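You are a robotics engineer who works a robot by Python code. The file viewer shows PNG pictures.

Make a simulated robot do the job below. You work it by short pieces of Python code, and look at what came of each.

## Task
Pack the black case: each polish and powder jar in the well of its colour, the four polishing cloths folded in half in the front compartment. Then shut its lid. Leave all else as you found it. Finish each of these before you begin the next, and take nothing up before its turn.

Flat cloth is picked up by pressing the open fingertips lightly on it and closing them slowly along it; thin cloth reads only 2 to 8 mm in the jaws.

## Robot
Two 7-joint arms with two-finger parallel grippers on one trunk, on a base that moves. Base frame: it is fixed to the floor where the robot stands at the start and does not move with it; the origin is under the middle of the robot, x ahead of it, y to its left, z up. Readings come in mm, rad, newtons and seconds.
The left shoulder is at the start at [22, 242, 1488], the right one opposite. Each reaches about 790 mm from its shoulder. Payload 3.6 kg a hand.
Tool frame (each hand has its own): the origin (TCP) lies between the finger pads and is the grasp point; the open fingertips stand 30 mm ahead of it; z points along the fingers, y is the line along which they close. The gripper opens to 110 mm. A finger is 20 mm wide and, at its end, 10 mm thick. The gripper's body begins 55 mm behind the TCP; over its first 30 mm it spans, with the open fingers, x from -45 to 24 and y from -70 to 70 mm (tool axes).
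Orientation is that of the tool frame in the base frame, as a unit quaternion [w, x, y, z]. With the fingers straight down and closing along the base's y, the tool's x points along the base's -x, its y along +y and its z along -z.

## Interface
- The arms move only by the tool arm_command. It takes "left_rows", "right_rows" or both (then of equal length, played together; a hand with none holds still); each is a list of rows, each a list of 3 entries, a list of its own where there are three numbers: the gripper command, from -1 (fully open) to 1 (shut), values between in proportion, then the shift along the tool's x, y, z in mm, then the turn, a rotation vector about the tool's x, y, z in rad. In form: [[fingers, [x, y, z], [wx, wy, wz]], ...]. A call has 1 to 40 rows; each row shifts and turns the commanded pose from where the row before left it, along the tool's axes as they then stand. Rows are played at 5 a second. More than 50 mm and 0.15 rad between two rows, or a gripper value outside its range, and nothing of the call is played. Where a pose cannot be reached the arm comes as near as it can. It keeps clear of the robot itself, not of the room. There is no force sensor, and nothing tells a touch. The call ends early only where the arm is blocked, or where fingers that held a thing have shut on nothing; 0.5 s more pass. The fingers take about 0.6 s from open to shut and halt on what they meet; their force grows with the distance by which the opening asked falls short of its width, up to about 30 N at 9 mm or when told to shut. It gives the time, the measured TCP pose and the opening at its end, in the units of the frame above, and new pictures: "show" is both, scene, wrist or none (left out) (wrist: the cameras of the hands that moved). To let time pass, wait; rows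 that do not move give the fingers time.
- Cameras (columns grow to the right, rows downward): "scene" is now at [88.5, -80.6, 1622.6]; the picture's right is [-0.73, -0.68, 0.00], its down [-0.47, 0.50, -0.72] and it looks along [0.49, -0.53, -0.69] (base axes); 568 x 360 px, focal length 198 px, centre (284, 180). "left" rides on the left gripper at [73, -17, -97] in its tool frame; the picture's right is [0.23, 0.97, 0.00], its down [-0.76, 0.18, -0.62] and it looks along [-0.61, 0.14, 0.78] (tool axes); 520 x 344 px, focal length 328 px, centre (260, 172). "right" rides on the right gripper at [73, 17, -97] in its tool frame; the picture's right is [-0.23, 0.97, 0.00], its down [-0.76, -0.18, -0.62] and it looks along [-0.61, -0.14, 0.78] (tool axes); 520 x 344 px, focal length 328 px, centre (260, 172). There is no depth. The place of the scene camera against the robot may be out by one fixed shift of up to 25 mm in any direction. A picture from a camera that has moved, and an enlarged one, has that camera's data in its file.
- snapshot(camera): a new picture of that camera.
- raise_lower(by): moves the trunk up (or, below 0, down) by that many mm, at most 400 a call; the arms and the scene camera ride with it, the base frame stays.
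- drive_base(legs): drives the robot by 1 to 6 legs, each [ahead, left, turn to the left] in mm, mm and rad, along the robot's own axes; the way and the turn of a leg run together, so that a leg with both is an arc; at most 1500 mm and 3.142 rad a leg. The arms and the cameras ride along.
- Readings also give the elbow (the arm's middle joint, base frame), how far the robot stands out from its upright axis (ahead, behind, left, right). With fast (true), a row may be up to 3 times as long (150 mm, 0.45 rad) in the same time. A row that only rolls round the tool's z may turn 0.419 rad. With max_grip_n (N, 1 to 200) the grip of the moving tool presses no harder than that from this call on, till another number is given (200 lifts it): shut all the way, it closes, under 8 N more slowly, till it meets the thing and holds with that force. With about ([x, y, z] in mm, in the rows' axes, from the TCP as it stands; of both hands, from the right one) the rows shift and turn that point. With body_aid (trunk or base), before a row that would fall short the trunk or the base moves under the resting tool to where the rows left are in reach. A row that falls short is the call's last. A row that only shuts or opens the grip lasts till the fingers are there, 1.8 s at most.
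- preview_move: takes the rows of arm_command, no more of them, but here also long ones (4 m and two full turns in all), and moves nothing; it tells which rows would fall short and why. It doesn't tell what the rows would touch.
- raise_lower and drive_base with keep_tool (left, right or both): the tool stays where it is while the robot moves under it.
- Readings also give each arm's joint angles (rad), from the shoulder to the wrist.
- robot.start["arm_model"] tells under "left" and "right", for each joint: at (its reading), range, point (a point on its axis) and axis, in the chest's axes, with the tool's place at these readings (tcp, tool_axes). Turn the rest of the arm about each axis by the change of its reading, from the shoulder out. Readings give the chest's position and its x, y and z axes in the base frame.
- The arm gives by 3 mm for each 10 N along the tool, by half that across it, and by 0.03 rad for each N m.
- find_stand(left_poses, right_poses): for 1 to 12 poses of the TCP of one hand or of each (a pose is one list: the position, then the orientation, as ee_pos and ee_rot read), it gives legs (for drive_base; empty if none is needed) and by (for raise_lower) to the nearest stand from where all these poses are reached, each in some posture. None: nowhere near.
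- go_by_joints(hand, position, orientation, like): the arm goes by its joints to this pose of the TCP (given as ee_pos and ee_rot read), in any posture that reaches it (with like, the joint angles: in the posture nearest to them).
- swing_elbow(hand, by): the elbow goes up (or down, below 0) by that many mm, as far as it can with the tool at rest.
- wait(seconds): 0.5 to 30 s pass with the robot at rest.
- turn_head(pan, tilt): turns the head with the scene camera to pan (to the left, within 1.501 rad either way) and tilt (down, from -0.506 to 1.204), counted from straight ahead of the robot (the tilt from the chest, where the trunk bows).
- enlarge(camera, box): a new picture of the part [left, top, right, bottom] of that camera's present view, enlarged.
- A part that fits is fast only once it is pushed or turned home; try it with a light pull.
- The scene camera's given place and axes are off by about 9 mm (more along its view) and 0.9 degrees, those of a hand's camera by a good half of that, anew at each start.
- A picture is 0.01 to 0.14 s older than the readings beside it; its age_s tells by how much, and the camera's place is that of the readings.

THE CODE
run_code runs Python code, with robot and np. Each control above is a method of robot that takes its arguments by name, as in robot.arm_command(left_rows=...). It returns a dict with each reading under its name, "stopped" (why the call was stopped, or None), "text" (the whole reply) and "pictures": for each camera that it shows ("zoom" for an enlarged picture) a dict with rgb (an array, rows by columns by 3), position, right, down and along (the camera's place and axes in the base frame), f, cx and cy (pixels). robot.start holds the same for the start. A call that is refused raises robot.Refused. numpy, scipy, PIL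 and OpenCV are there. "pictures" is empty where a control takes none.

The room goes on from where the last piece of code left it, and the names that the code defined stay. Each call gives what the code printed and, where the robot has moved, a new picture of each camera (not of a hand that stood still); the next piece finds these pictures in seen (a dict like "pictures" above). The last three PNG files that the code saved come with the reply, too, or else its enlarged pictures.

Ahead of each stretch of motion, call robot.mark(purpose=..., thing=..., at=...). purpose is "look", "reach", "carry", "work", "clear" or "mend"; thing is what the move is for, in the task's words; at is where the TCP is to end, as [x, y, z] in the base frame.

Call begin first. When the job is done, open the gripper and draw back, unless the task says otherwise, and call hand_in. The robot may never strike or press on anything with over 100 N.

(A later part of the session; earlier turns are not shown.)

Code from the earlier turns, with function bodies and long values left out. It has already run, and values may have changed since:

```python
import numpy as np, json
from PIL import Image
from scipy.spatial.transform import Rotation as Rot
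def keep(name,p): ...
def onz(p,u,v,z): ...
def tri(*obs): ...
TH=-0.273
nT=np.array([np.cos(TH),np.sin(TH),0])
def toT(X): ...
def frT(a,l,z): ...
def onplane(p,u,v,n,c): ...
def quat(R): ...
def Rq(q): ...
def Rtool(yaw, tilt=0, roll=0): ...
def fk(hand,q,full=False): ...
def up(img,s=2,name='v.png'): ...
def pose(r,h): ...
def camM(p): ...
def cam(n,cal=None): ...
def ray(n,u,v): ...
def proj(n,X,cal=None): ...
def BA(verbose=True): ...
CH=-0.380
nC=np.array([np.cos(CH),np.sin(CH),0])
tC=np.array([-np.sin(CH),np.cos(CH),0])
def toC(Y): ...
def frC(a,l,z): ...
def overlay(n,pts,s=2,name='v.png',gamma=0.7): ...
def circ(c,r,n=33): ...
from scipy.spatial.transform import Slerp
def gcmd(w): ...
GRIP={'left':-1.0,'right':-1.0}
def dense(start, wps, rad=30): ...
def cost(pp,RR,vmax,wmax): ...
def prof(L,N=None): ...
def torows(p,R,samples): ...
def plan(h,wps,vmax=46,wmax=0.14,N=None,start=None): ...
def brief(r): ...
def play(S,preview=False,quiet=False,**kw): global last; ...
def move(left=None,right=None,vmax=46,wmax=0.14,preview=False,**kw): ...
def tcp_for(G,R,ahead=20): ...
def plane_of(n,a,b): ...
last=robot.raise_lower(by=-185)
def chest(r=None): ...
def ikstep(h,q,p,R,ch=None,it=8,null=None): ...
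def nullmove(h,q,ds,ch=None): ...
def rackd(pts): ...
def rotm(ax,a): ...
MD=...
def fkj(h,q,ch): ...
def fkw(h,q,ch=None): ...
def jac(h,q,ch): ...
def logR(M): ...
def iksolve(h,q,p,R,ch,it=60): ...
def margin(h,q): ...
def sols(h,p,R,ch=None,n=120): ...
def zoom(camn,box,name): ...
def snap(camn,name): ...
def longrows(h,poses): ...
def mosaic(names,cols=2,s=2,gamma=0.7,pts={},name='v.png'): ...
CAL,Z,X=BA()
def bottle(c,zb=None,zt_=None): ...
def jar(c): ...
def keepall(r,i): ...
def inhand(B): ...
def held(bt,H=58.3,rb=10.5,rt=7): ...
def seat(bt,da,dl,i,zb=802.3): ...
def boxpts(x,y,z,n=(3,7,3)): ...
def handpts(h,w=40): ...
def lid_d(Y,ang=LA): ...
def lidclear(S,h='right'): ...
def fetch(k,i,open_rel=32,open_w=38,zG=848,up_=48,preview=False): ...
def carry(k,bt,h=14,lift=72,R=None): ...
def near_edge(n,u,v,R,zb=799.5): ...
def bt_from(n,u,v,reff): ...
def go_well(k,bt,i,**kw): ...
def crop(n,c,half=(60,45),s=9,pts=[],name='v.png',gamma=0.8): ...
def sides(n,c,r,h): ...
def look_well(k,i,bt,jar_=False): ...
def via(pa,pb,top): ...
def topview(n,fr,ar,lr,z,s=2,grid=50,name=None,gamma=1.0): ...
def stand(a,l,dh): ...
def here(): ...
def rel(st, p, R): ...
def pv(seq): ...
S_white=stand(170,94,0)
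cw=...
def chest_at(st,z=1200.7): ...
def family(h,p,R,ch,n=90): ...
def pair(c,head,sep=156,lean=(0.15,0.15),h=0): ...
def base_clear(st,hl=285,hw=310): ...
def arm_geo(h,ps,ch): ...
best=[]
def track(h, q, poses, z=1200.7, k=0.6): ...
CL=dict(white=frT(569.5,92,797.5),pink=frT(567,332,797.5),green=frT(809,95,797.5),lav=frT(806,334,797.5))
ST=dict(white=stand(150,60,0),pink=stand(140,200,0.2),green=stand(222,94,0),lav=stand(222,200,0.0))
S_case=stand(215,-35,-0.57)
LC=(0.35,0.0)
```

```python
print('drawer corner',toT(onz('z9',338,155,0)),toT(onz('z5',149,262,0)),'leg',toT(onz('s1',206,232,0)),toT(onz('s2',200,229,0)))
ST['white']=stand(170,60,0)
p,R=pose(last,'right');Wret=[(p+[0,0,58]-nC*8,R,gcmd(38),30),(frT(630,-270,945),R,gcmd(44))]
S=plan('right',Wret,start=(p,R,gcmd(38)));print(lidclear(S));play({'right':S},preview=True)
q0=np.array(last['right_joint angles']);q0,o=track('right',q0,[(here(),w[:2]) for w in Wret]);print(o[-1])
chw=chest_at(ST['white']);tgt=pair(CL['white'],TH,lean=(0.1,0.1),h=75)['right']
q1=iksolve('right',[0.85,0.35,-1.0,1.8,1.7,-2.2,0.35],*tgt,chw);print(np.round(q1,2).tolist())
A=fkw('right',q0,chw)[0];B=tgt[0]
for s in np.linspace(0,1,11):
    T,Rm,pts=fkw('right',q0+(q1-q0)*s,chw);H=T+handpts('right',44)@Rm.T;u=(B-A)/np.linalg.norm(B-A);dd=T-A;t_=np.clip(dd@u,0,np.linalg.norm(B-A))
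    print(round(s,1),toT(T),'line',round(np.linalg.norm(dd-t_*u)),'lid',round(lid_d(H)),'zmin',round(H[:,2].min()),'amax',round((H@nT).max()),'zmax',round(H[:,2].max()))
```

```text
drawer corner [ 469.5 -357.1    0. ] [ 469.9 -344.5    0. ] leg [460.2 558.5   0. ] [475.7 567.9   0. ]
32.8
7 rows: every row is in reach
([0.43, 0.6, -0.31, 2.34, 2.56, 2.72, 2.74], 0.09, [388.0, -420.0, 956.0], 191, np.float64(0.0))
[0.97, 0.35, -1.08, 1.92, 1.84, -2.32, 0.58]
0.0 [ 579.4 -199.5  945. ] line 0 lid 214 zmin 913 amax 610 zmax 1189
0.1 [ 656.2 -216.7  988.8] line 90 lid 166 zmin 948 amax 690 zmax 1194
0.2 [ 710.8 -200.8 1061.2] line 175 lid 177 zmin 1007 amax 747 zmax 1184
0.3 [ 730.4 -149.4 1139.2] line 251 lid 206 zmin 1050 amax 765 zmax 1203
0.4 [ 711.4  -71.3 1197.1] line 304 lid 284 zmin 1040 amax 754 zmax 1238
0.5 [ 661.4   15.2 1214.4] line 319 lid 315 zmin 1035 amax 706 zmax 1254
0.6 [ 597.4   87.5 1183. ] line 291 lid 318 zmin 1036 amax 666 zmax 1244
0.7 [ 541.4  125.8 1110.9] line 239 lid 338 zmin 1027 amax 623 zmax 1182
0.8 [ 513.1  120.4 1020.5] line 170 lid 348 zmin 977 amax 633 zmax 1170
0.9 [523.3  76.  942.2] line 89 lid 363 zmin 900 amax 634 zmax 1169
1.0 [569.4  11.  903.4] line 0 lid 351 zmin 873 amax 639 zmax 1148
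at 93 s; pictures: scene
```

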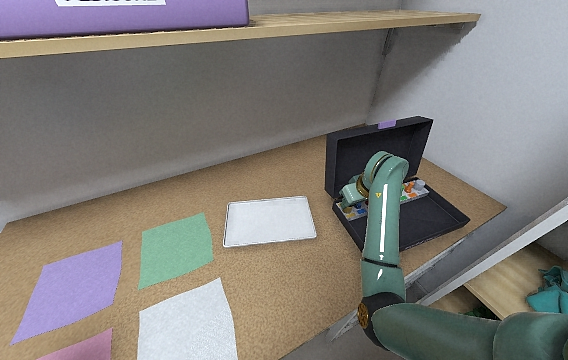

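```python
ret={'right':(frT(680,-300,930),R),'left':pose(last,'left')}
def fullseq(k,st,le,Sc,LC,hup=130):
    return [(st,pair(CL[k],TH,lean=le,h=55)),(st,pair(CL[k],TH,lean=le)),(st,pair(CL[k],TH,lean=le,h=hup)),(Sc,pair(frC(-52,72,800),CH,lean=LC,h=hup)),(Sc,pair(frC(-60,72,800),CH,lean=LC,h=80)),(Sc,pair(frC(-135,72,800),CH,lean=LC,h=5)),(Sc,pair(frC(-135,72,800),CH,lean=LC,h=60))]
for a_ in(40,90,140):
  for LC in((0.35,0.0),(0.35,-0.1)):
    st=stand(a_,60,0);print(a_,LC,pv([(here(),ret)]+fullseq('white',st,(0.1,0.1),S_case,LC)))
print('green',pv([(here(),ret)]+fullseq('green',stand(222,94,0),(0.15,0.15),S_case,(0.35,0))))
print('lav',pv([(here(),ret)]+fullseq('lav',stand(222,210,0),(0.1,0.3),S_case,(0.35,0))))
```

```text
40 (0.35, 0.0) every row is in reach
40 (0.35, -0.1) every row is in reach
90 (0.35, 0.0) every row is in reach
90 (0.35, -0.1) every row is in reach
140 (0.35, 0.0) every row is in reach
140 (0.35, -0.1) every row is in reach
green every row is in reach
lav every row is in reach
at 93 s; pictures: scene
```

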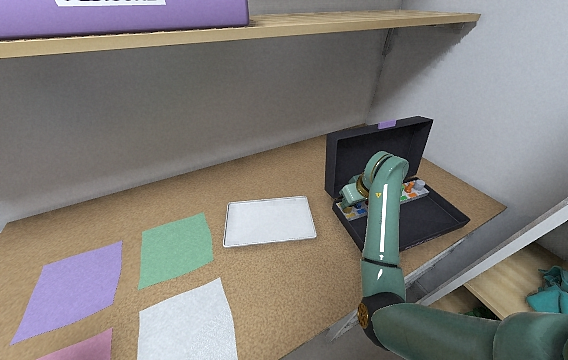

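```python
ST['white']=stand(125,70,0);LE=(0.05,0.05)
print(pv([(here(),ret)]+fullseq('white',ST['white'],LE,S_case,(0.3,0))))
pp=pair(CL['white'],TH,lean=LE,h=60);tg={h:rel(ST['white'],*pp[h]) for h in pp}
p,R=pose(last,'right');Rm=Slerp([0,1],Rot.from_matrix([R,tg['right'][1]]))(0.3).as_matrix()
Wr=[(p+[0,0,58]-nC*8,R,gcmd(38),30),(frT(665,-290,925),Rm,gcmd(44),60),(*tg['right'],gcmd(44))]
Sr=plan('right',Wr,start=(p,R,gcmd(38)));print('lid',lidclear(Sr))
Sl=plan('left',[(*tg['left'],gcmd(44))],N=len(Sr))
pvw=play({'left':Sl,'right':Sr},preview=True)
if 'every row is in reach' in pvw['text'] and lidclear(Sr)>15:
    robot.mark(purpose='clear',thing='gold powder jar',at=list(p+[0,0,58]))
    play({'right':[(p,R,gcmd(38))]},quiet=True)
    robot.mark(purpose='reach',thing='white polishing cloth',at=list(pair(CL['white'],TH,lean=LE)['right'][0]))
    r=move(left=[(*tg['left'],gcmd(44))],right=Wr,max_grip_n=200,show='both');keepall(r,31)
    uv=proj('s31',X['w_purple']+[0,0,15]);zoom('scene',[uv[0]-55,uv[1]-35,uv[0]+55,uv[1]+35],'s31a');overlay('s31a',[],name='b.png')
```

```text
every row is in reach
lid 33.4
16 rows: every row is in reach
left T [667.2  91.1 887.8] w 45.6 elb [508.  326.1 994.1] [0.9, 0.38, -0.92, 1.79, 1.83, -2.43, 0.41]
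right T [666.2 -68.6 887.8] w 43.7 elb [ 489.6 -276.2  961. ] [0.78, 0.15, -0.76, 1.74, 2.57, 2.75, 1.3]
t 97.8 stopped None chest [256.7, -79.6, 1200.4]
>> left joints allow a turn about the tool's z of: [3.491, -2.618]
>> right joints allow a turn about the tool's z of: [1.745, -4.538]
at 98 s; pictures: scene, right, left, b.png
```

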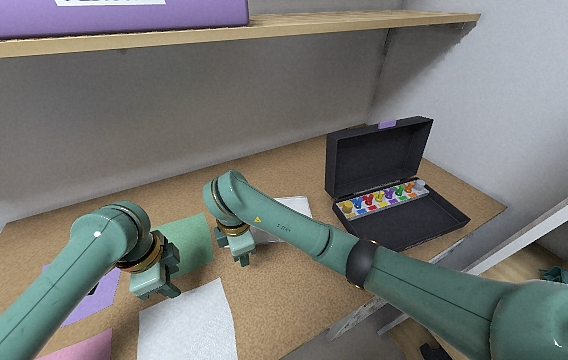

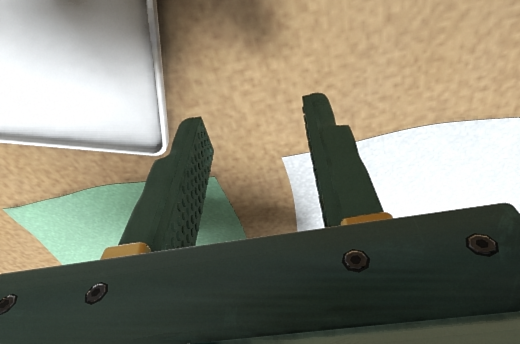

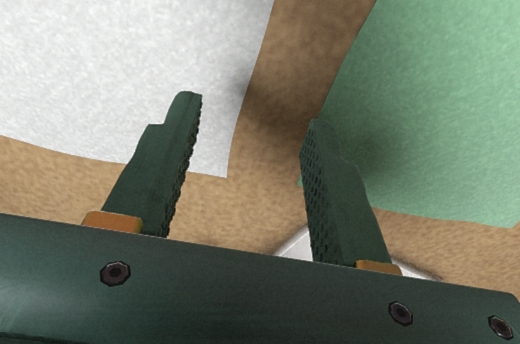

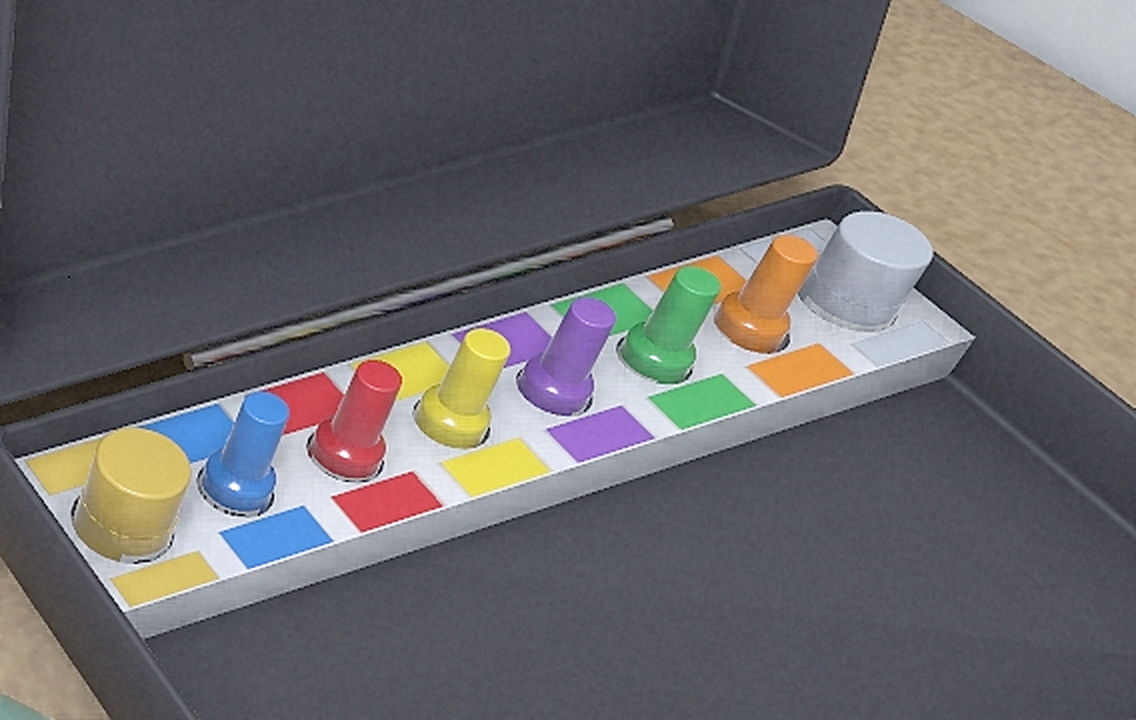

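```python
for o in ([('r31',282,157),('l31',227,178)],[('r31',214,177),('l31',297,183)]):
    Y,e=tri(*o);print(toT(Y),e,[toT(onz(*a,798)) for a in o])
def leg_to(st,frm=None):
    o,h=frm or here();dth=st[1]-h;d=Rot.from_euler('z',-(h+dth/2)).as_matrix()@(st[0]-o);k=1 if abs(dth)<1e-4 else (dth/2)/np.sin(dth/2)
    return [float(d[0]*k),float(d[1]*k),float(dth)]
def drive(st,i):
    global last
    last=robot.drive_base(legs=[leg_to(st)]);brief(last);o,h=here();print('stand',toT(o),round(h-TH,3),last['stands out']);keepall(last,i)
robot.turn_head(pan=-0.12,tilt=0.85)
drive(ST['white'],32);snap('left','l32');snap('right','r32')
a=topview('s32',frT,(450,700),(-40,230),798,1.6);b=topview('r32',frT,(450,700),(-40,230),798,1.6);c=topview('l32',frT,(450,700),(-40,230),798,1.6)
Image.fromarray(np.hstack([np.array(a),np.array(b),np.array(c)])).save('v.png')
```

```text
[663.1   1.1 798.4] [0.7, 0.7] [array([662.4,   1.4, 798. ]), array([663.8,   0.7, 798. ])]
[715.8   9.1 798.1] [0.2, 0.2] [array([716.1,   9.3, 798. ]), array([715.6,   9.1, 798. ])]
left T [568.1 172.7 887.9] w 45.6 elb [407.7 405.8 994. ] [0.9, 0.38, -0.92, 1.79, 1.83, -2.44, 0.41]
right T [568.1  13.  888.2] w 43.7 elb [ 393.4 -196.1  961. ] [0.78, 0.15, -0.76, 1.74, 2.57, 2.76, 1.3]
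t 100.7 stopped None chest [182.6, 22.9, 1200.5]
stand [122.   73.5   0. ] 0.0 [510.0, 300.0, 400.0, 330.0]
at 101 s; pictures: scene, right, left, v.png
```

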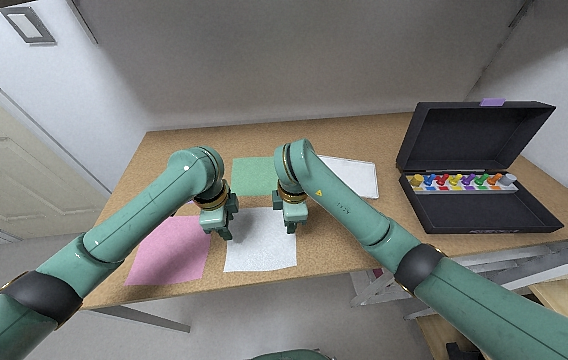

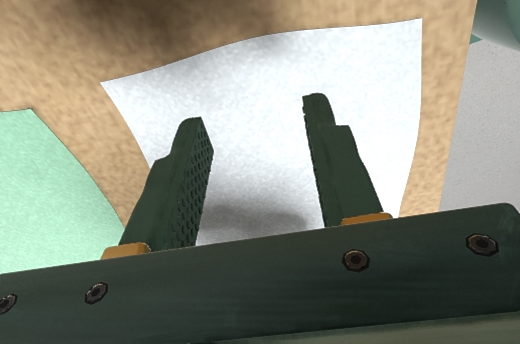

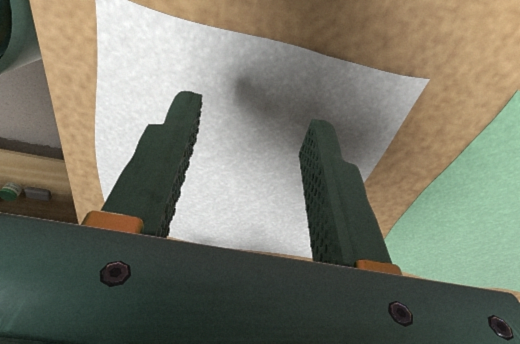

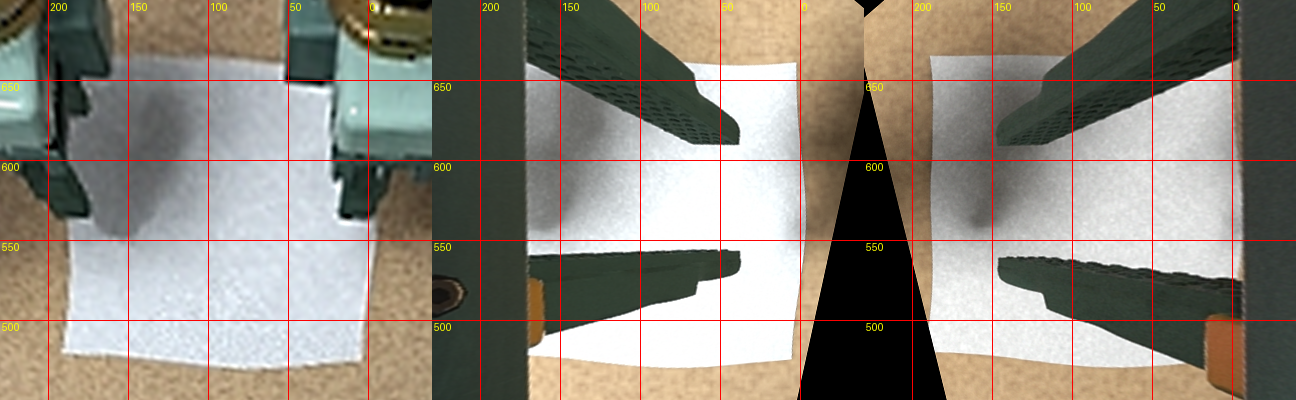

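```python
def tipose(h,tip,head,lean):
    s=1 if h=='left' else -1;R=Rtool(head-s*np.pi/2,lean);return np.array(tip,float)+[0,0,10*np.sin(abs(lean))]-30*R[:,2],R
def tipz(h): p,R=pose(last,h);return (p+30*R[:,2])[2]-10*abs(R[2,0])
PIN={'left':tipose('left',frT(572.5,171,795.3),TH,0.05),'right':tipose('right',frT(567.5,14,795.3),TH,0.05)}
def press(PIN,w=44):
    S={}
    for h in PIN:
        p,R=PIN[h];S[h]=plan(h,[(p+[0,0,9],R,gcmd(w))],N=4)+[(p+[0,0,4],R,gcmd(w)),(p,R,gcmd(w))]
    r=play(S,show='wrist');print('tip z',[round(tipz(h),1) for h in PIN],'asked',[round((PIN[h][0]+30*PIN[h][1][:,2])[2]-10*abs(PIN[h][1][2,0]),1) for h in PIN]);return r
r=press(PIN);keepall(r,33)
```

```text
left T [572.2 172.  829.3] w 42.5 elb [379.5 387.8 961. ] [0.75, 0.31, -0.85, 1.68, 1.54, -2.29, 0.15]
right T [567.6  12.6 829.4] w 43.3 elb [ 354.  -169.8  931. ] [0.61, 0.06, -0.64, 1.64, 2.52, 2.53, 1.29]
t 102.5 stopped None chest [182.0, 22.9, 1200.7]
>> left joints allow a turn about the tool's z of: [3.142, -3.142]
>> right joints allow a turn about the tool's z of: [1.396, -4.538]
tip z [np.float64(798.9), np.float64(799.0)] asked [np.float64(795.3), np.float64(795.3)]
at 103 s; pictures: scene, right, left
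```

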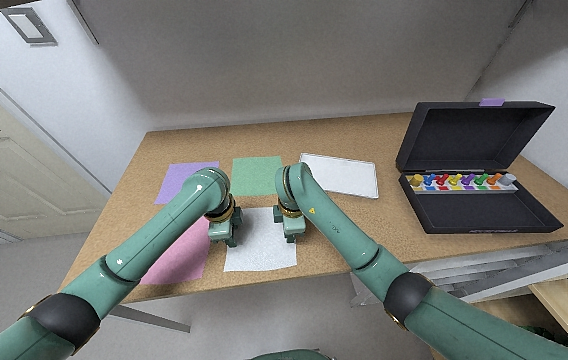

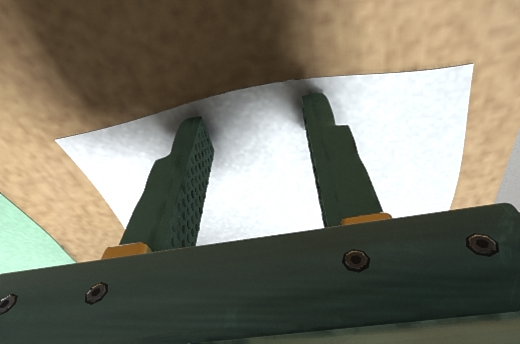

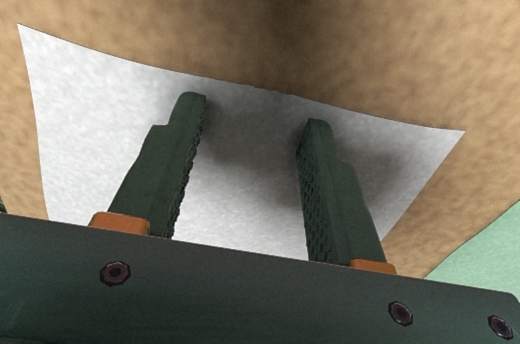

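```python
def pinch(ws=(38,32,26,20,14,7,0),hands=('left','right')):
    S={h:[(*pose(last,h),gcmd(w)) for w in ws] for h in hands}
    r=play(S,show='both');print('tip z',[round(tipz(h),1) for h in hands]);return r
r=pinch();keepall(r,34)
zoom('scene',[205,190,320,280],'s34a');overlay('s34a',[],name='a.png',gamma=1.3)
```

```text
left T [572.5 171.5 829.3] w 2.0 elb [379.5 387.8 961. ] [0.75, 0.31, -0.85, 1.68, 1.54, -2.29, 0.16]
right T [567.3  12.7 829.4] w 2.3 elb [ 351.7 -169.5  929.3] [0.6, 0.05, -0.64, 1.64, 2.52, 2.52, 1.3]
t 110.1 stopped None chest [182.0, 22.9, 1200.6]
>> left joints allow a turn about the tool's z of: [3.142, -3.142]
>> right joints allow a turn about the tool's z of: [1.396, -4.538]
tip z [np.float64(798.9), np.float64(798.9)]
at 110 s; pictures: scene, right, left, a.png
```

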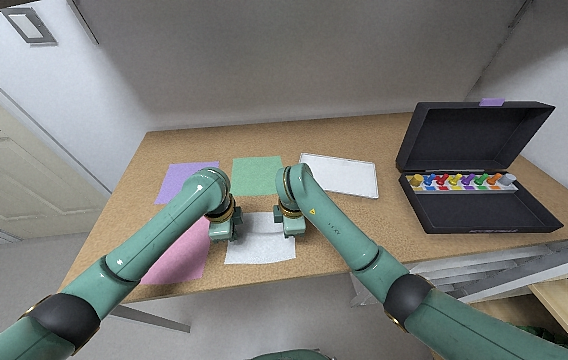

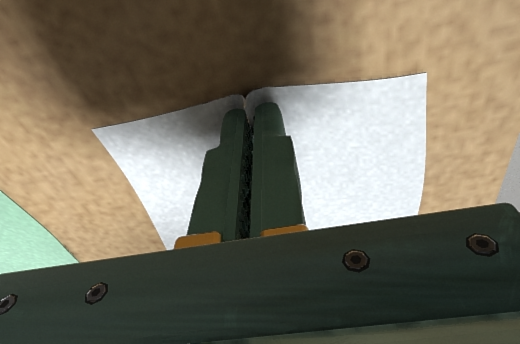

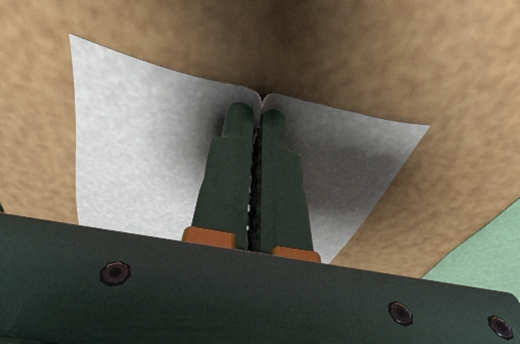

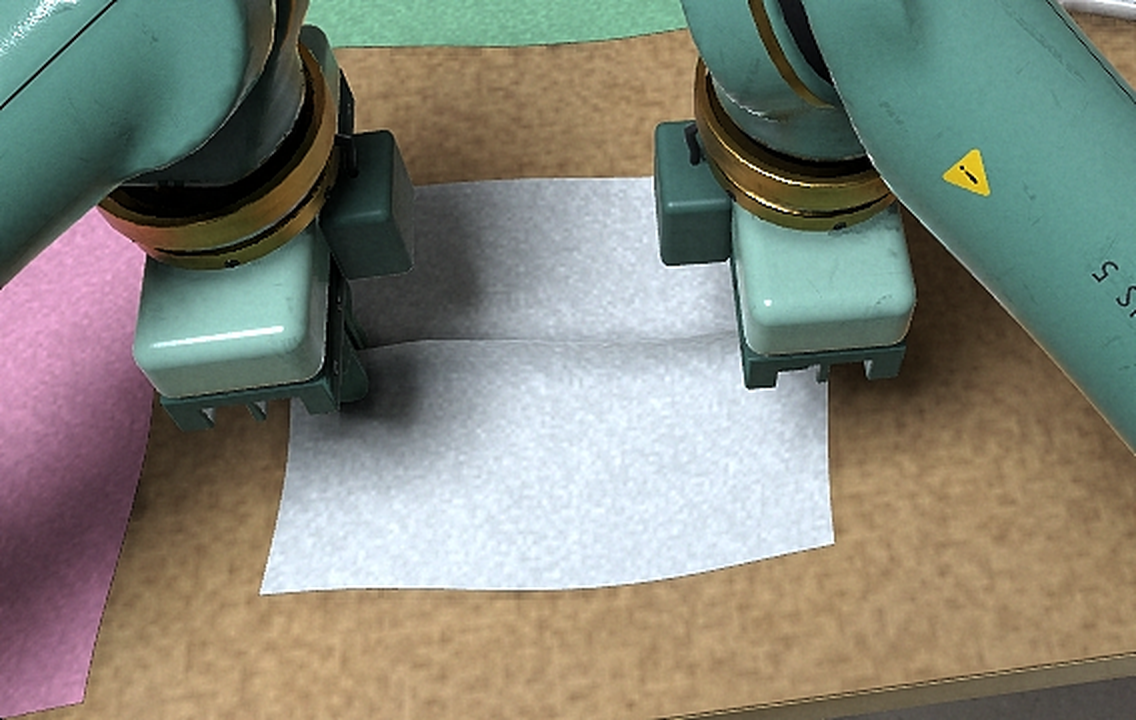

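```python
robot.mark(purpose='work',thing='white polishing cloth (fold in half)',at=list(pose(last,'right')[0]+[0,0,125]))
W={h:[(pose(last,h)[0]+[0,0,128],pose(last,h)[1],1.0)] for h in('left','right')}
pvw=move(**W,vmax=22,preview=True)
r=move(**W,vmax=22,show='both');keepall(r,35);print([round(tipz(h),1) for h in W])
zoom('scene',[190,160,330,280],'s35a');overlay('s35a',[],name='a.png',gamma=1.3)
```

```text
8 rows: every row is in reach
left T [573.1 172.5 953.9] w 2.0 elb [ 443.4  423.  1052. ] [1.14, 0.44, -1.03, 1.84, 2.08, -2.44, 0.55]
right T [568.3  12.6 953.9] w 2.3 elb [ 437.5 -219.4 1009.8] [1.0, 0.23, -0.86, 1.8, 2.75, 2.88, 1.4]
t 112.1 stopped None chest [183.0, 22.6, 1200.0]
>> left joints allow a turn about the tool's z of: [3.665, -2.793]
>> right joints allow a turn about the tool's z of: [1.571, -4.363]
[np.float64(923.5), np.float64(923.4)]
at 112 s; pictures: scene, right, left, a.png
```

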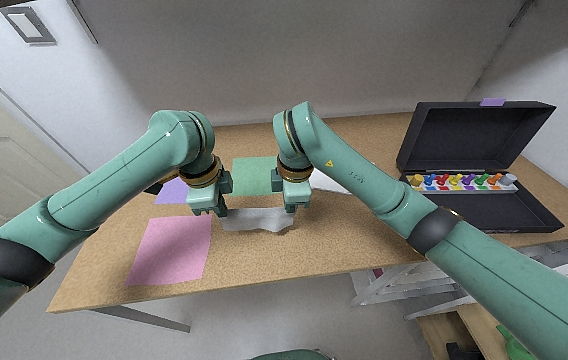

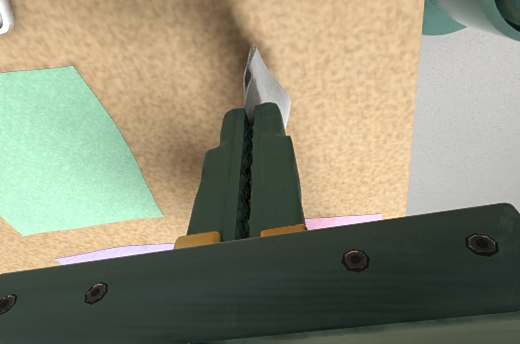

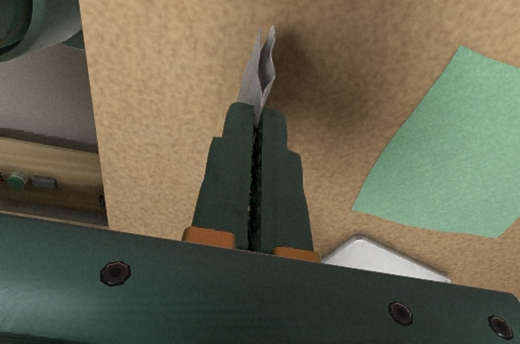

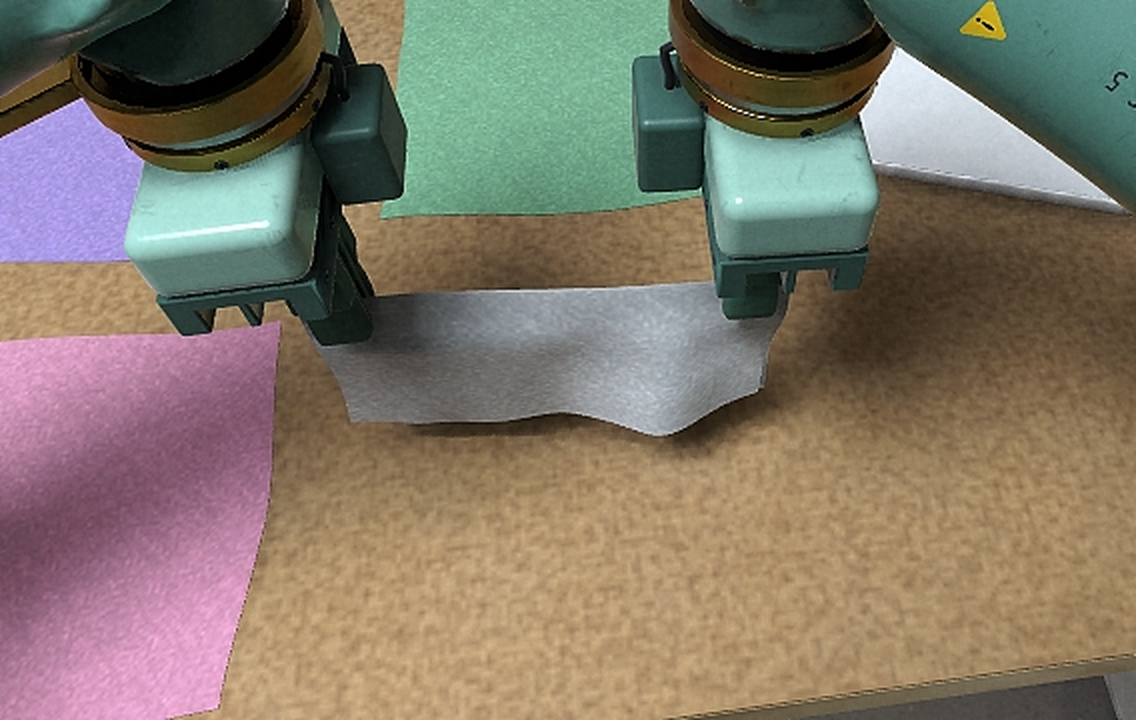

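```python
def pairC(a,l,h,sep,lean=(0.25,0.0),roll=0.0):
    out={}
    for hn,s,le in(('left',1,lean[0]),('right',-1,lean[1])):
        R=Rot.from_rotvec(-roll*tC).as_matrix()@Rtool(CH-s*np.pi/2,le);tip=frC(a,l+s*sep/2,800+h+10*np.sin(abs(le)));out[hn]=(tip-30*R[:,2],R)
    return out
def tip(h): p,R=pose(last,h);return p+30*R[:,2]
sep=np.linalg.norm(tip('left')-tip('right'));print(sep)
print(pairC(-120,70,5,sep,roll=0.35)['right'][1][:,2]@nC)
def sweep(st,n=20):
    o,h=here();leg=leg_to(st);out=[]
    for s in np.linspace(0,1,n+1):
        th=leg[2]*s;k=1 if abs(th)<1e-6 else np.sin(th/2)/(th/2);d=Rot.from_euler('z',h+th/2).as_matrix()@np.array([leg[0],leg[1],0])*s*k;stt=(o+d,h+th);Q=Rot.from_euler('z',th).as_matrix()
        bc=min(base_clear(stt).values());ld=1e9
        for hn in('left','right'):
            p,R=pose(last,hn);H=stt[0]+(p+handpts(hn,last[hn+'_width'])@R.T-o)@Q.T;ld=min(ld,lid_d(H))
        pts=[stt[0]+Q@(x-o) for x in fkw('right',last['right_joint angles'])[2]]
        out.append((bc,ld,rackd(pts)))
    return dict(zip(('base','lid','rack'),np.min(out,0).round()))
print(sweep(S_case))
for LC in((0.25,0.0),(0.15,0.0)):
    seq=[(S_case,pairC(-75,70,123,sep,LC)),(S_case,pairC(-45,70,105,sep,LC)),(S_case,pairC(-45,70,72,sep,LC)),(S_case,pairC(-85,70,38,sep,LC,0.2)),(S_case,pairC(-124,70,5,sep,LC,0.35)),(S_case,pairC(-130,70,60,sep,LC,0.35))]
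    print(LC,pv(seq))
    for h in('right','left'):
        for o in track(h,last[h+'_joint angles'],[(st,ps[h]) for st,ps in seq])[1]: print('  ',h,o)
```

```text
156.8958851529197
0.34289780745545134
{'base': np.float64(82.0), 'lid': np.float64(147.0), 'rack': np.float64(159.0)}
(0.25, 0.0) every row is in reach
   right ([1.13, 0.23, -0.41, 1.08, 2.6, 2.58, 0.31], 0.02, [336.0, -472.0, 1055.0], 115, np.float64(0.0))
   right ([1.2, 0.1, -0.27, 0.82, 2.57, 2.35, 0.37], 0.29, [368.0, -447.0, 1072.0], 143, np.float64(0.0))
   right ([1.16, 0.06, -0.2, 0.76, 2.57, 2.22, 0.42], 0.29, [370.0, -437.0, 1062.0], 150, np.float64(0.0))
   right ([0.81, 0.11, -0.06, 1.28, 2.58, 2.21, 0.38], 0.28, [303.0, -418.0, 974.0], 125, np.float64(0.0))
   right ([0.57, 0.03, 0.16, 1.53, 2.61, 2.07, 0.29], 0.25, [264.0, -371.0, 928.0], 102, np.float64(0.0))
   right ([0.61, 0.11, 0.09, 1.65, 2.55, 2.32, 0.24], 0.28, [261.0, -396.0, 937.0], 97, np.float64(0.0))
   left ([1.21, -0.18, -0.95, 1.1, 1.47, -2.0, 0.54], 0.22, [590.0, -81.0, 1070.0], 347, np.float64(0.0))
   left ([1.25, -0.17, -0.96, 0.95, 1.44, -1.87, 0.39], 0.23, [594.0, -82.0, 1079.0], 366, np.float64(0.0))
   left ([1.22, -0.17, -1.02, 0.9, 1.4, -1.76, 0.32], 0.23, [590.0, -80.0, 1070.0], 366, np.float64(0.0))
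   left ([1.13, -0.14, -1.23, 1.14, 1.19, -1.71, 0.54], 0.25, [582.0, -66.0, 1040.0], 317, np.float64(0.0))
   left ([1.06, -0.17, -1.39, 1.22, 1.0, -1.7, 0.71], 0.23, [563.0, -67.0, 1020.0], 288, np.float64(0.0))
   left ([1.13, -0.16, -1.34, 1.34, 1.14, -1.89, 0.81], 0.24, [574.0, -72.0, 1038.0], 286, np.float64(0.0))
(0.15, 0.0) every row is in reach
   right ([1.13, 0.23, -0.41, 1.08, 2.6, 2.58, 0.31], 0.02, [336.0, -472.0, 1055.0], 115, np.float64(0.0))
   right ([1.2, 0.1, -0.27, 0.82, 2.57, 2.35, 0.37], 0.29, [368.0, -447.0, 1072.0], 143, np.float64(0.0))
   right ([1.16, 0.06, -0.2, 0.76, 2.57, 2.22, 0.42], 0.29, [370.0, -437.0, 1062.0], 150, np.float64(0.0))
   right ([0.81, 0.11, -0.06, 1.28, 2.58, 2.21, 0.38], 0.28, [303.0, -418.0, 974.0], 125, np.float64(0.0))
   right ([0.57, 0.03, 0.16, 1.53, 2.61, 2.07, 0.29], 0.25, [264.0, -371.0, 928.0], 102, np.float64(0.0))
   right ([0.61, 0.11, 0.09, 1.65, 2.55, 2.32, 0.24], 0.28, [261.0, -396.0, 937.0], 97, np.float64(0.0))
   left ([1.3, -0.23, -1.01, 0.95, 1.55, -2.03, 0.55], 0.17, [584.0, -98.0, 1094.0], 330, np.float64(0.0))
   left ([1.34, -0.24, -1.05, 0.78, 1.52, -1.89, 0.37], 0.16, [584.0, -102.0, 1105.0], 350, np.float64(0.0))
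   left ([1.32, -0.25, -1.12, 0.71, 1.5, -1.76, 0.3], 0.15, [580.0, -103.0, 1097.0], 350, np.float64(0.0))
   left ([1.24, -0.2, -1.35, 1.01, 1.34, -1.72, 0.57], 0.18, [580.0, -88.0, 1068.0], 298, np.float64(0.0))
   left ([1.17, -0.24, -1.52, 1.09, 1.18, -1.71, 0.77], 0.16, [561.0, -91.0, 1050.0], 267, np.float64(0.0))
   left ([1.26, -0.22, -1.47, 1.22, 1.32, -1.89, 0.88], 0.17, [575.0, -93.0, 1071.0], 265, np.float64(0.0))
at 113 s; pictures: scene
```

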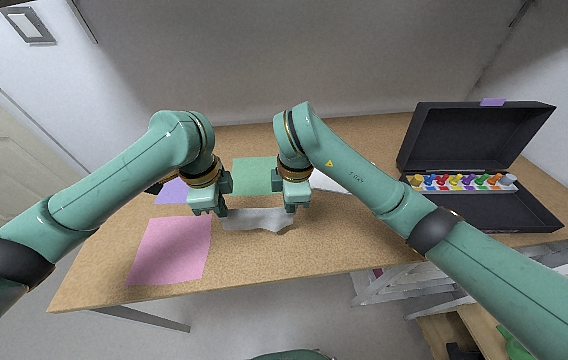

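```python
zoom('scene',[395,160,568,245],'s35b')
topview('s35b',frC,(-200,60),(-200,200),834.5,2.6,name='a.png',gamma=0.45)
robot.mark(purpose='carry',thing='white polishing cloth',at=list(pairC(-124,70,5,sep,roll=0.35)['right'][0]))
drive(S_case,36)
print([toC(tip(h)) for h in('left','right')])
```

```text
left T [ 648.3 -200.3  953.4] w 2.0 elb [ 675.9   81.3 1051.9] [1.13, 0.44, -1.03, 1.84, 2.08, -2.44, 0.55]
right T [ 557.7 -332.1  953.4] w 2.3 elb [ 321.  -453.2 1010. ] [1.0, 0.23, -0.86, 1.8, 2.75, 2.88, 1.39]
t 115.7 stopped None chest [228.6, -132.2, 1200.0]
stand [213.1 -37.8   0. ] -0.578 [510.0, 300.0, 420.0, 360.0]
[array([-60.4, 364.5, 923.4]), array([-135. ,  226.6,  923.4])]
at 116 s; pictures: scene, right, left, a.png
```

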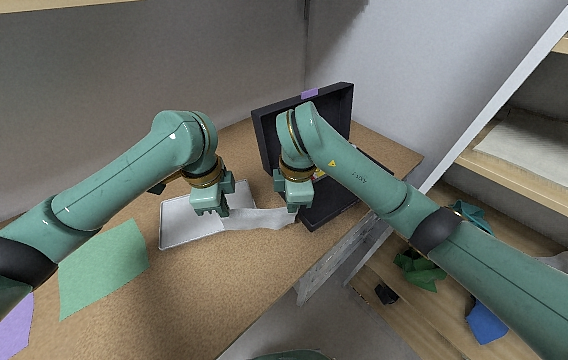

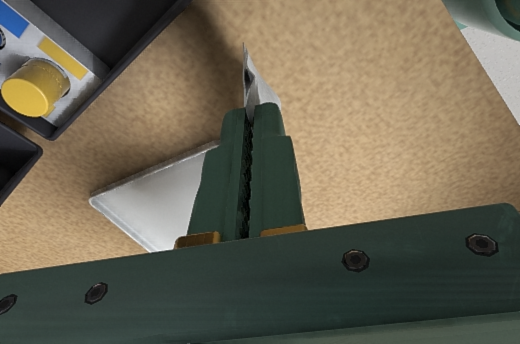

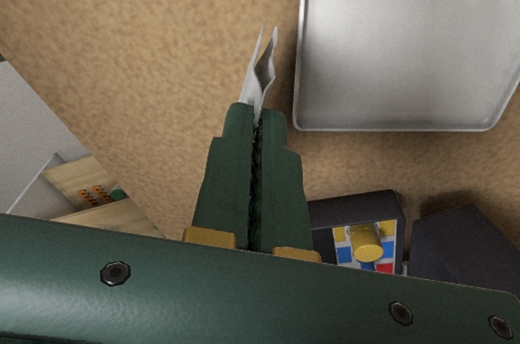

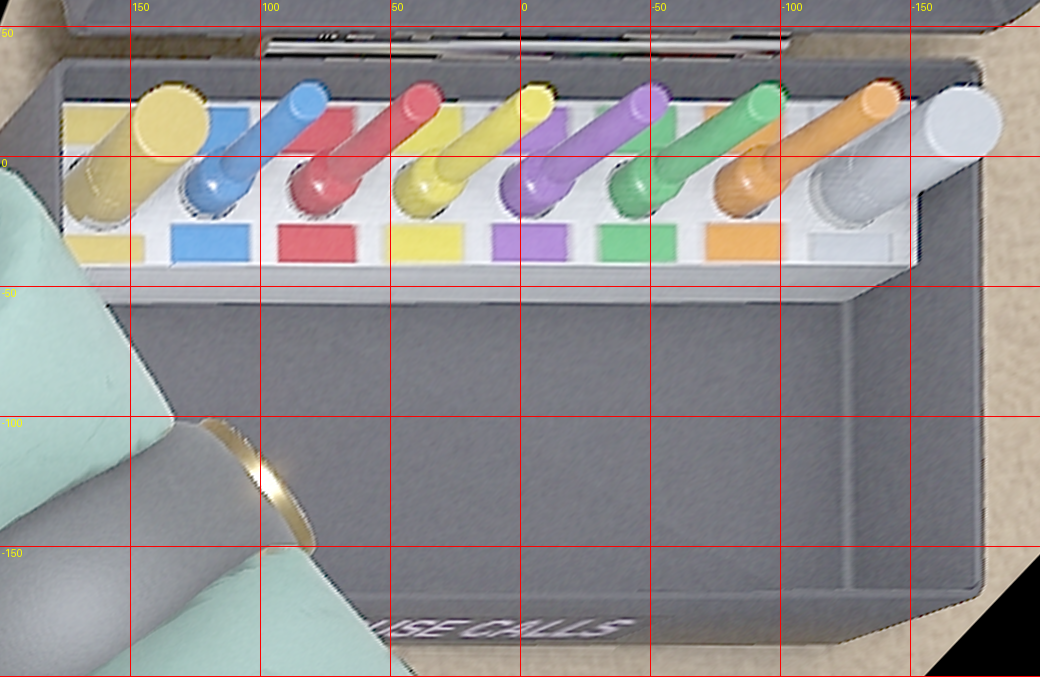

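```python
def pstate_poses(x,sep):
    c=np.array(x[:3]);head=x[3];t=np.array([-np.sin(head),np.cos(head),0]);out={}
    for hn,s,le in(('left',1,x[4]),('right',-1,x[5])):
        R=Rot.from_rotvec(-x[6]*t).as_matrix()@Rtool(head-s*np.pi/2,le);out[hn]=(c+s*sep/2*t+[0,0,10*np.sin(abs(le))]-30*R[:,2],R)
    return out
def pstate_now():
    a,b=tip('left'),tip('right');d=a-b;head=np.arctan2(-d[0],d[1]);t=np.array([-np.sin(head),np.cos(head),0]);n=np.array([np.cos(head),np.sin(head),0])
    zl,zr=pose(last,'left')[1][:,2],pose(last,'right')[1][:,2];le=(-np.arcsin(zl@t),np.arcsin(zr@t));roll=(np.arctan2(zl@n,-zl[2])+np.arctan2(zr@n,-zr[2]))/2
    c=(a+b)/2-[0,0,5*(np.sin(abs(le[0]))+np.sin(abs(le[1])))];return np.array([*c,head,*le,roll]),np.hypot(d[0],d[1])
def sC(a,l,h,roll=0,LC=(0.25,0.0)): return np.array([*frC(a,l,800+h),CH,*LC,roll])
def pplan(states,gs=None,vmax=40,wmax=0.12,sep2=None,rad=30):
    x0,sep=pstate_now();sep2=sep if sep2 is None else sep2;xs=[x0]+[np.array(s) for s in states];n=len(states)
    gs=[GRIP['right']]+([GRIP['right']]*n if gs is None else list(gs));I=np.eye(3)
    t,pp,_,gg=dense((x0[:3],I,gs[0]),[(x[:3],I,g) for x,g in zip(xs[1:],gs[1:])],rad)
    rest=np.array([np.interp(t,range(n+1),[x[i] for x in xs]) for i in range(3,7)]).T
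    idx=np.arange(0,len(t),10);PP=[pstate_poses(np.concatenate([pp[i],rest[i]]),sep+(sep2-sep)*t[i]/n) for i in idx]
    c=np.max([np.diff(cost(np.array([q[h][0] for q in PP]),Rot.from_matrix([q[h][1] for q in PP]),vmax,wmax)) for h in('left','right')],0);c=np.concatenate([[0],np.cumsum(c)])
    s=prof(c[-1])*c[-1];ti=np.interp(s,c,t[idx]);S={'left':[],'right':[]};P0=pstate_poses(x0,sep)
    for x,sv in zip(ti,s):
        st=np.array([np.interp(x,t,a) for a in np.hstack([pp,rest]).T]);q=pstate_poses(st,sep+(sep2-sep)*x/n);f=1-sv/c[-1]
        for h in S:
            p,R=pose(last,h);S[h].append((q[h][0]+f*(p-P0[h][0]),Rot.from_rotvec(f*logR(R@P0[h][1].T)).as_matrix()@q[h][1],float(np.interp(x,t,gg))))
    return S
def pplay(S,i=None,minlid=15,**kw):
    cl=min(lidclear(S[h],h) for h in S);pvw=play(S,preview=True);print('lid',cl)
    if cl<minlid or 'every row is in reach' not in pvw['text']: print('NOT PLAYED');return None
    r=play(S,show='both',**kw)
    if i is not None: keepall(r,i)
    print('tips C',[toC(tip(h)) for h in('left','right')]);return r
x,s_=pstate_now();print(toC(x[:3]),x[3]-CH,x[4:],s_)
S=pplan([sC(-62,70,122),sC(-46,70,92)],rad=20)
r=pplay(S,37)
def caseview(i,name='a.png'):
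    uv=proj('s%d'%i,frC(-90,20,810));zoom('scene',[uv[0]-70,uv[1]-50,uv[0]+70,uv[1]+50],'s%da'%i);overlay('s%da'%i,[],name=name,gamma=0.8)
if r: caseview(37);mosaic(['l37','r37'],s=1,name='b.png',gamma=0.55)
```

```text
[-97.7 295.6 922.9] -0.49560139523003777 [ 0.   0.1 -0. ] 156.82657674086502
9 rows: every row is in reach
lid 51.0
left T [ 638.9 -410.3  923.5] w 2.0 elb [ 592.1  -82.5 1061. ] [1.18, -0.16, -0.92, 1.01, 1.39, -1.9, 0.39]
right T [ 622.  -573.1  922.1] w 2.3 elb [ 366.8 -446.5 1060. ] [1.16, 0.08, -0.25, 0.85, 2.53, 2.35, 0.36]
t 118.9 stopped None chest [228.5, -131.8, 1199.8]
>> left joints allow a turn about the tool's z of: [3.316, -2.793]
>> right joints allow a turn about the tool's z of: [2.793, -3.491]
tips C [array([-46.7, 148.5, 894.4]), array([-46.1,  -7.7, 892.1])]
at 119 s; pictures: scene, right, left, a.png, b.png
```

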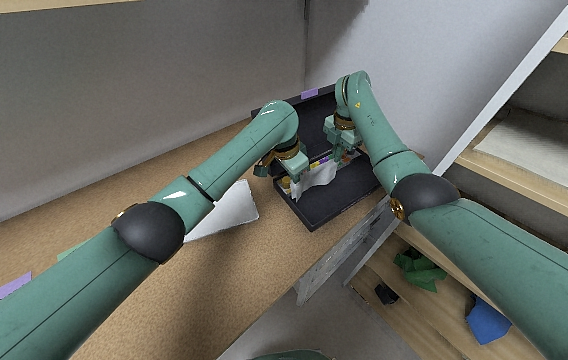

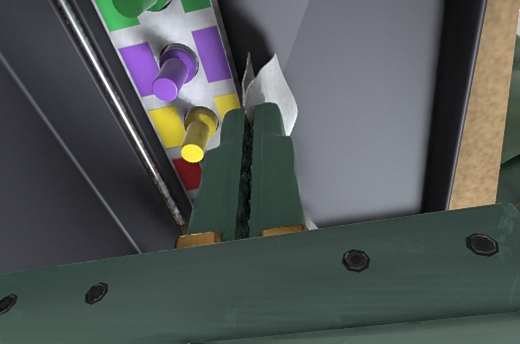

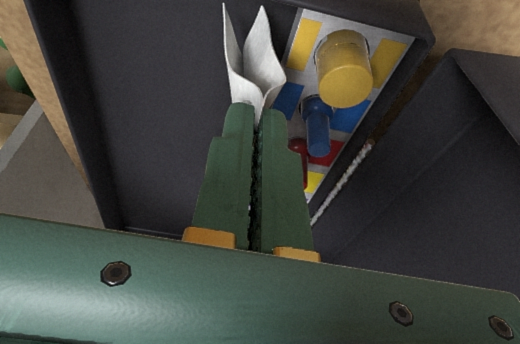

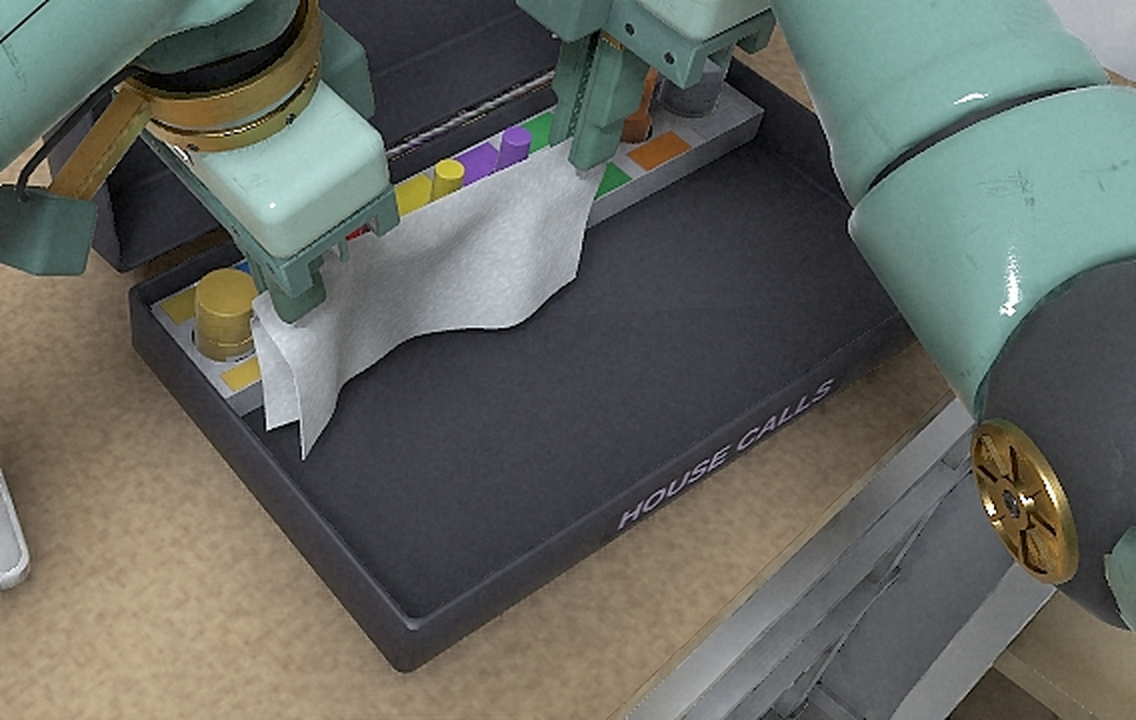

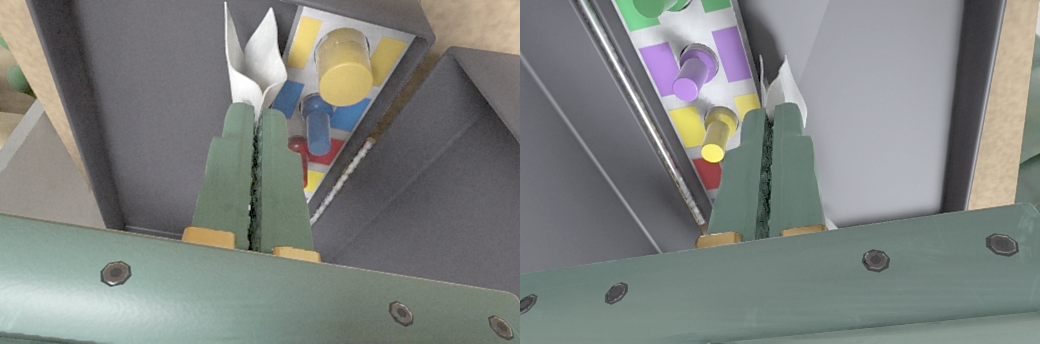

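```python
for o in ([('l37',224,2),('s37a',151.5,231)],[('l37',262,6),('s37a',133.5,215.5)],[('r37',275,53),('s37a',288.5,138.5)]):
    Y,e=tri(*o);print(toC(Y),e)
for LC in((0.05,0.05),(0.1,0.05),(0.15,0.05)):
    S=pplan([sC(-48,66,74,0.05,LC),sC(-88,66,38,0.2,LC),sC(-124,66,5,0.35,LC)],vmax=14);print(LC);play(S,preview=True)
```

```text
[-71.6 156.9 813.2] [0.2, 0.2]
[-50.9 161.4 815.7] [0.1, 0.1]
[-59.4 -12.6 817.7] [0.4, 0.4]
(0.05, 0.05)
12 rows: every row is in reach
(0.1, 0.05)
12 rows: every row is in reach
(0.15, 0.05)
12 rows: every row is in reach
at 120 s; pictures: scene
```

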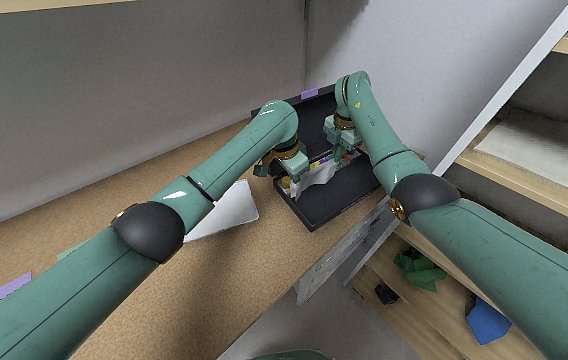

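```python
LC=(0.04,0.04)
S=pplan([sC(-43,68,84,0.0,LC),sC(-45,68,73,0.0,LC),sC(-66,68,64,0.05,LC),sC(-92,68,40,0.15,LC)],vmax=11,wmax=0.07,rad=8)
r=pplay(S,38)
if r: caseview(38);mosaic(['l38','r38'],s=1,name='b.png',gamma=0.55)
```

```text
12 rows: every row is in reach
lid 46.5
left T [ 589.  -414.   869.8] w 2.0 elb [ 544.9 -114.4 1058.1] [1.15, -0.33, -1.09, 0.85, 1.23, -1.95, 0.54]
right T [ 571.7 -572.   870. ] w 2.3 elb [ 312.3 -418.3  976.9] [0.83, 0.08, -0.0, 1.27, 2.46, 2.33, 0.26]
t 123.1 stopped None chest [228.5, -131.9, 1200.3]
>> left joints allow a turn about the tool's z of: [3.491, -2.443]
>> right joints allow a turn about the tool's z of: [3.142, -3.491]
tips C [array([-91.2, 145.9, 840.2]), array([-91.6, -10.8, 840.4])]
at 123 s; pictures: scene, right, left, a.png, b.png
```

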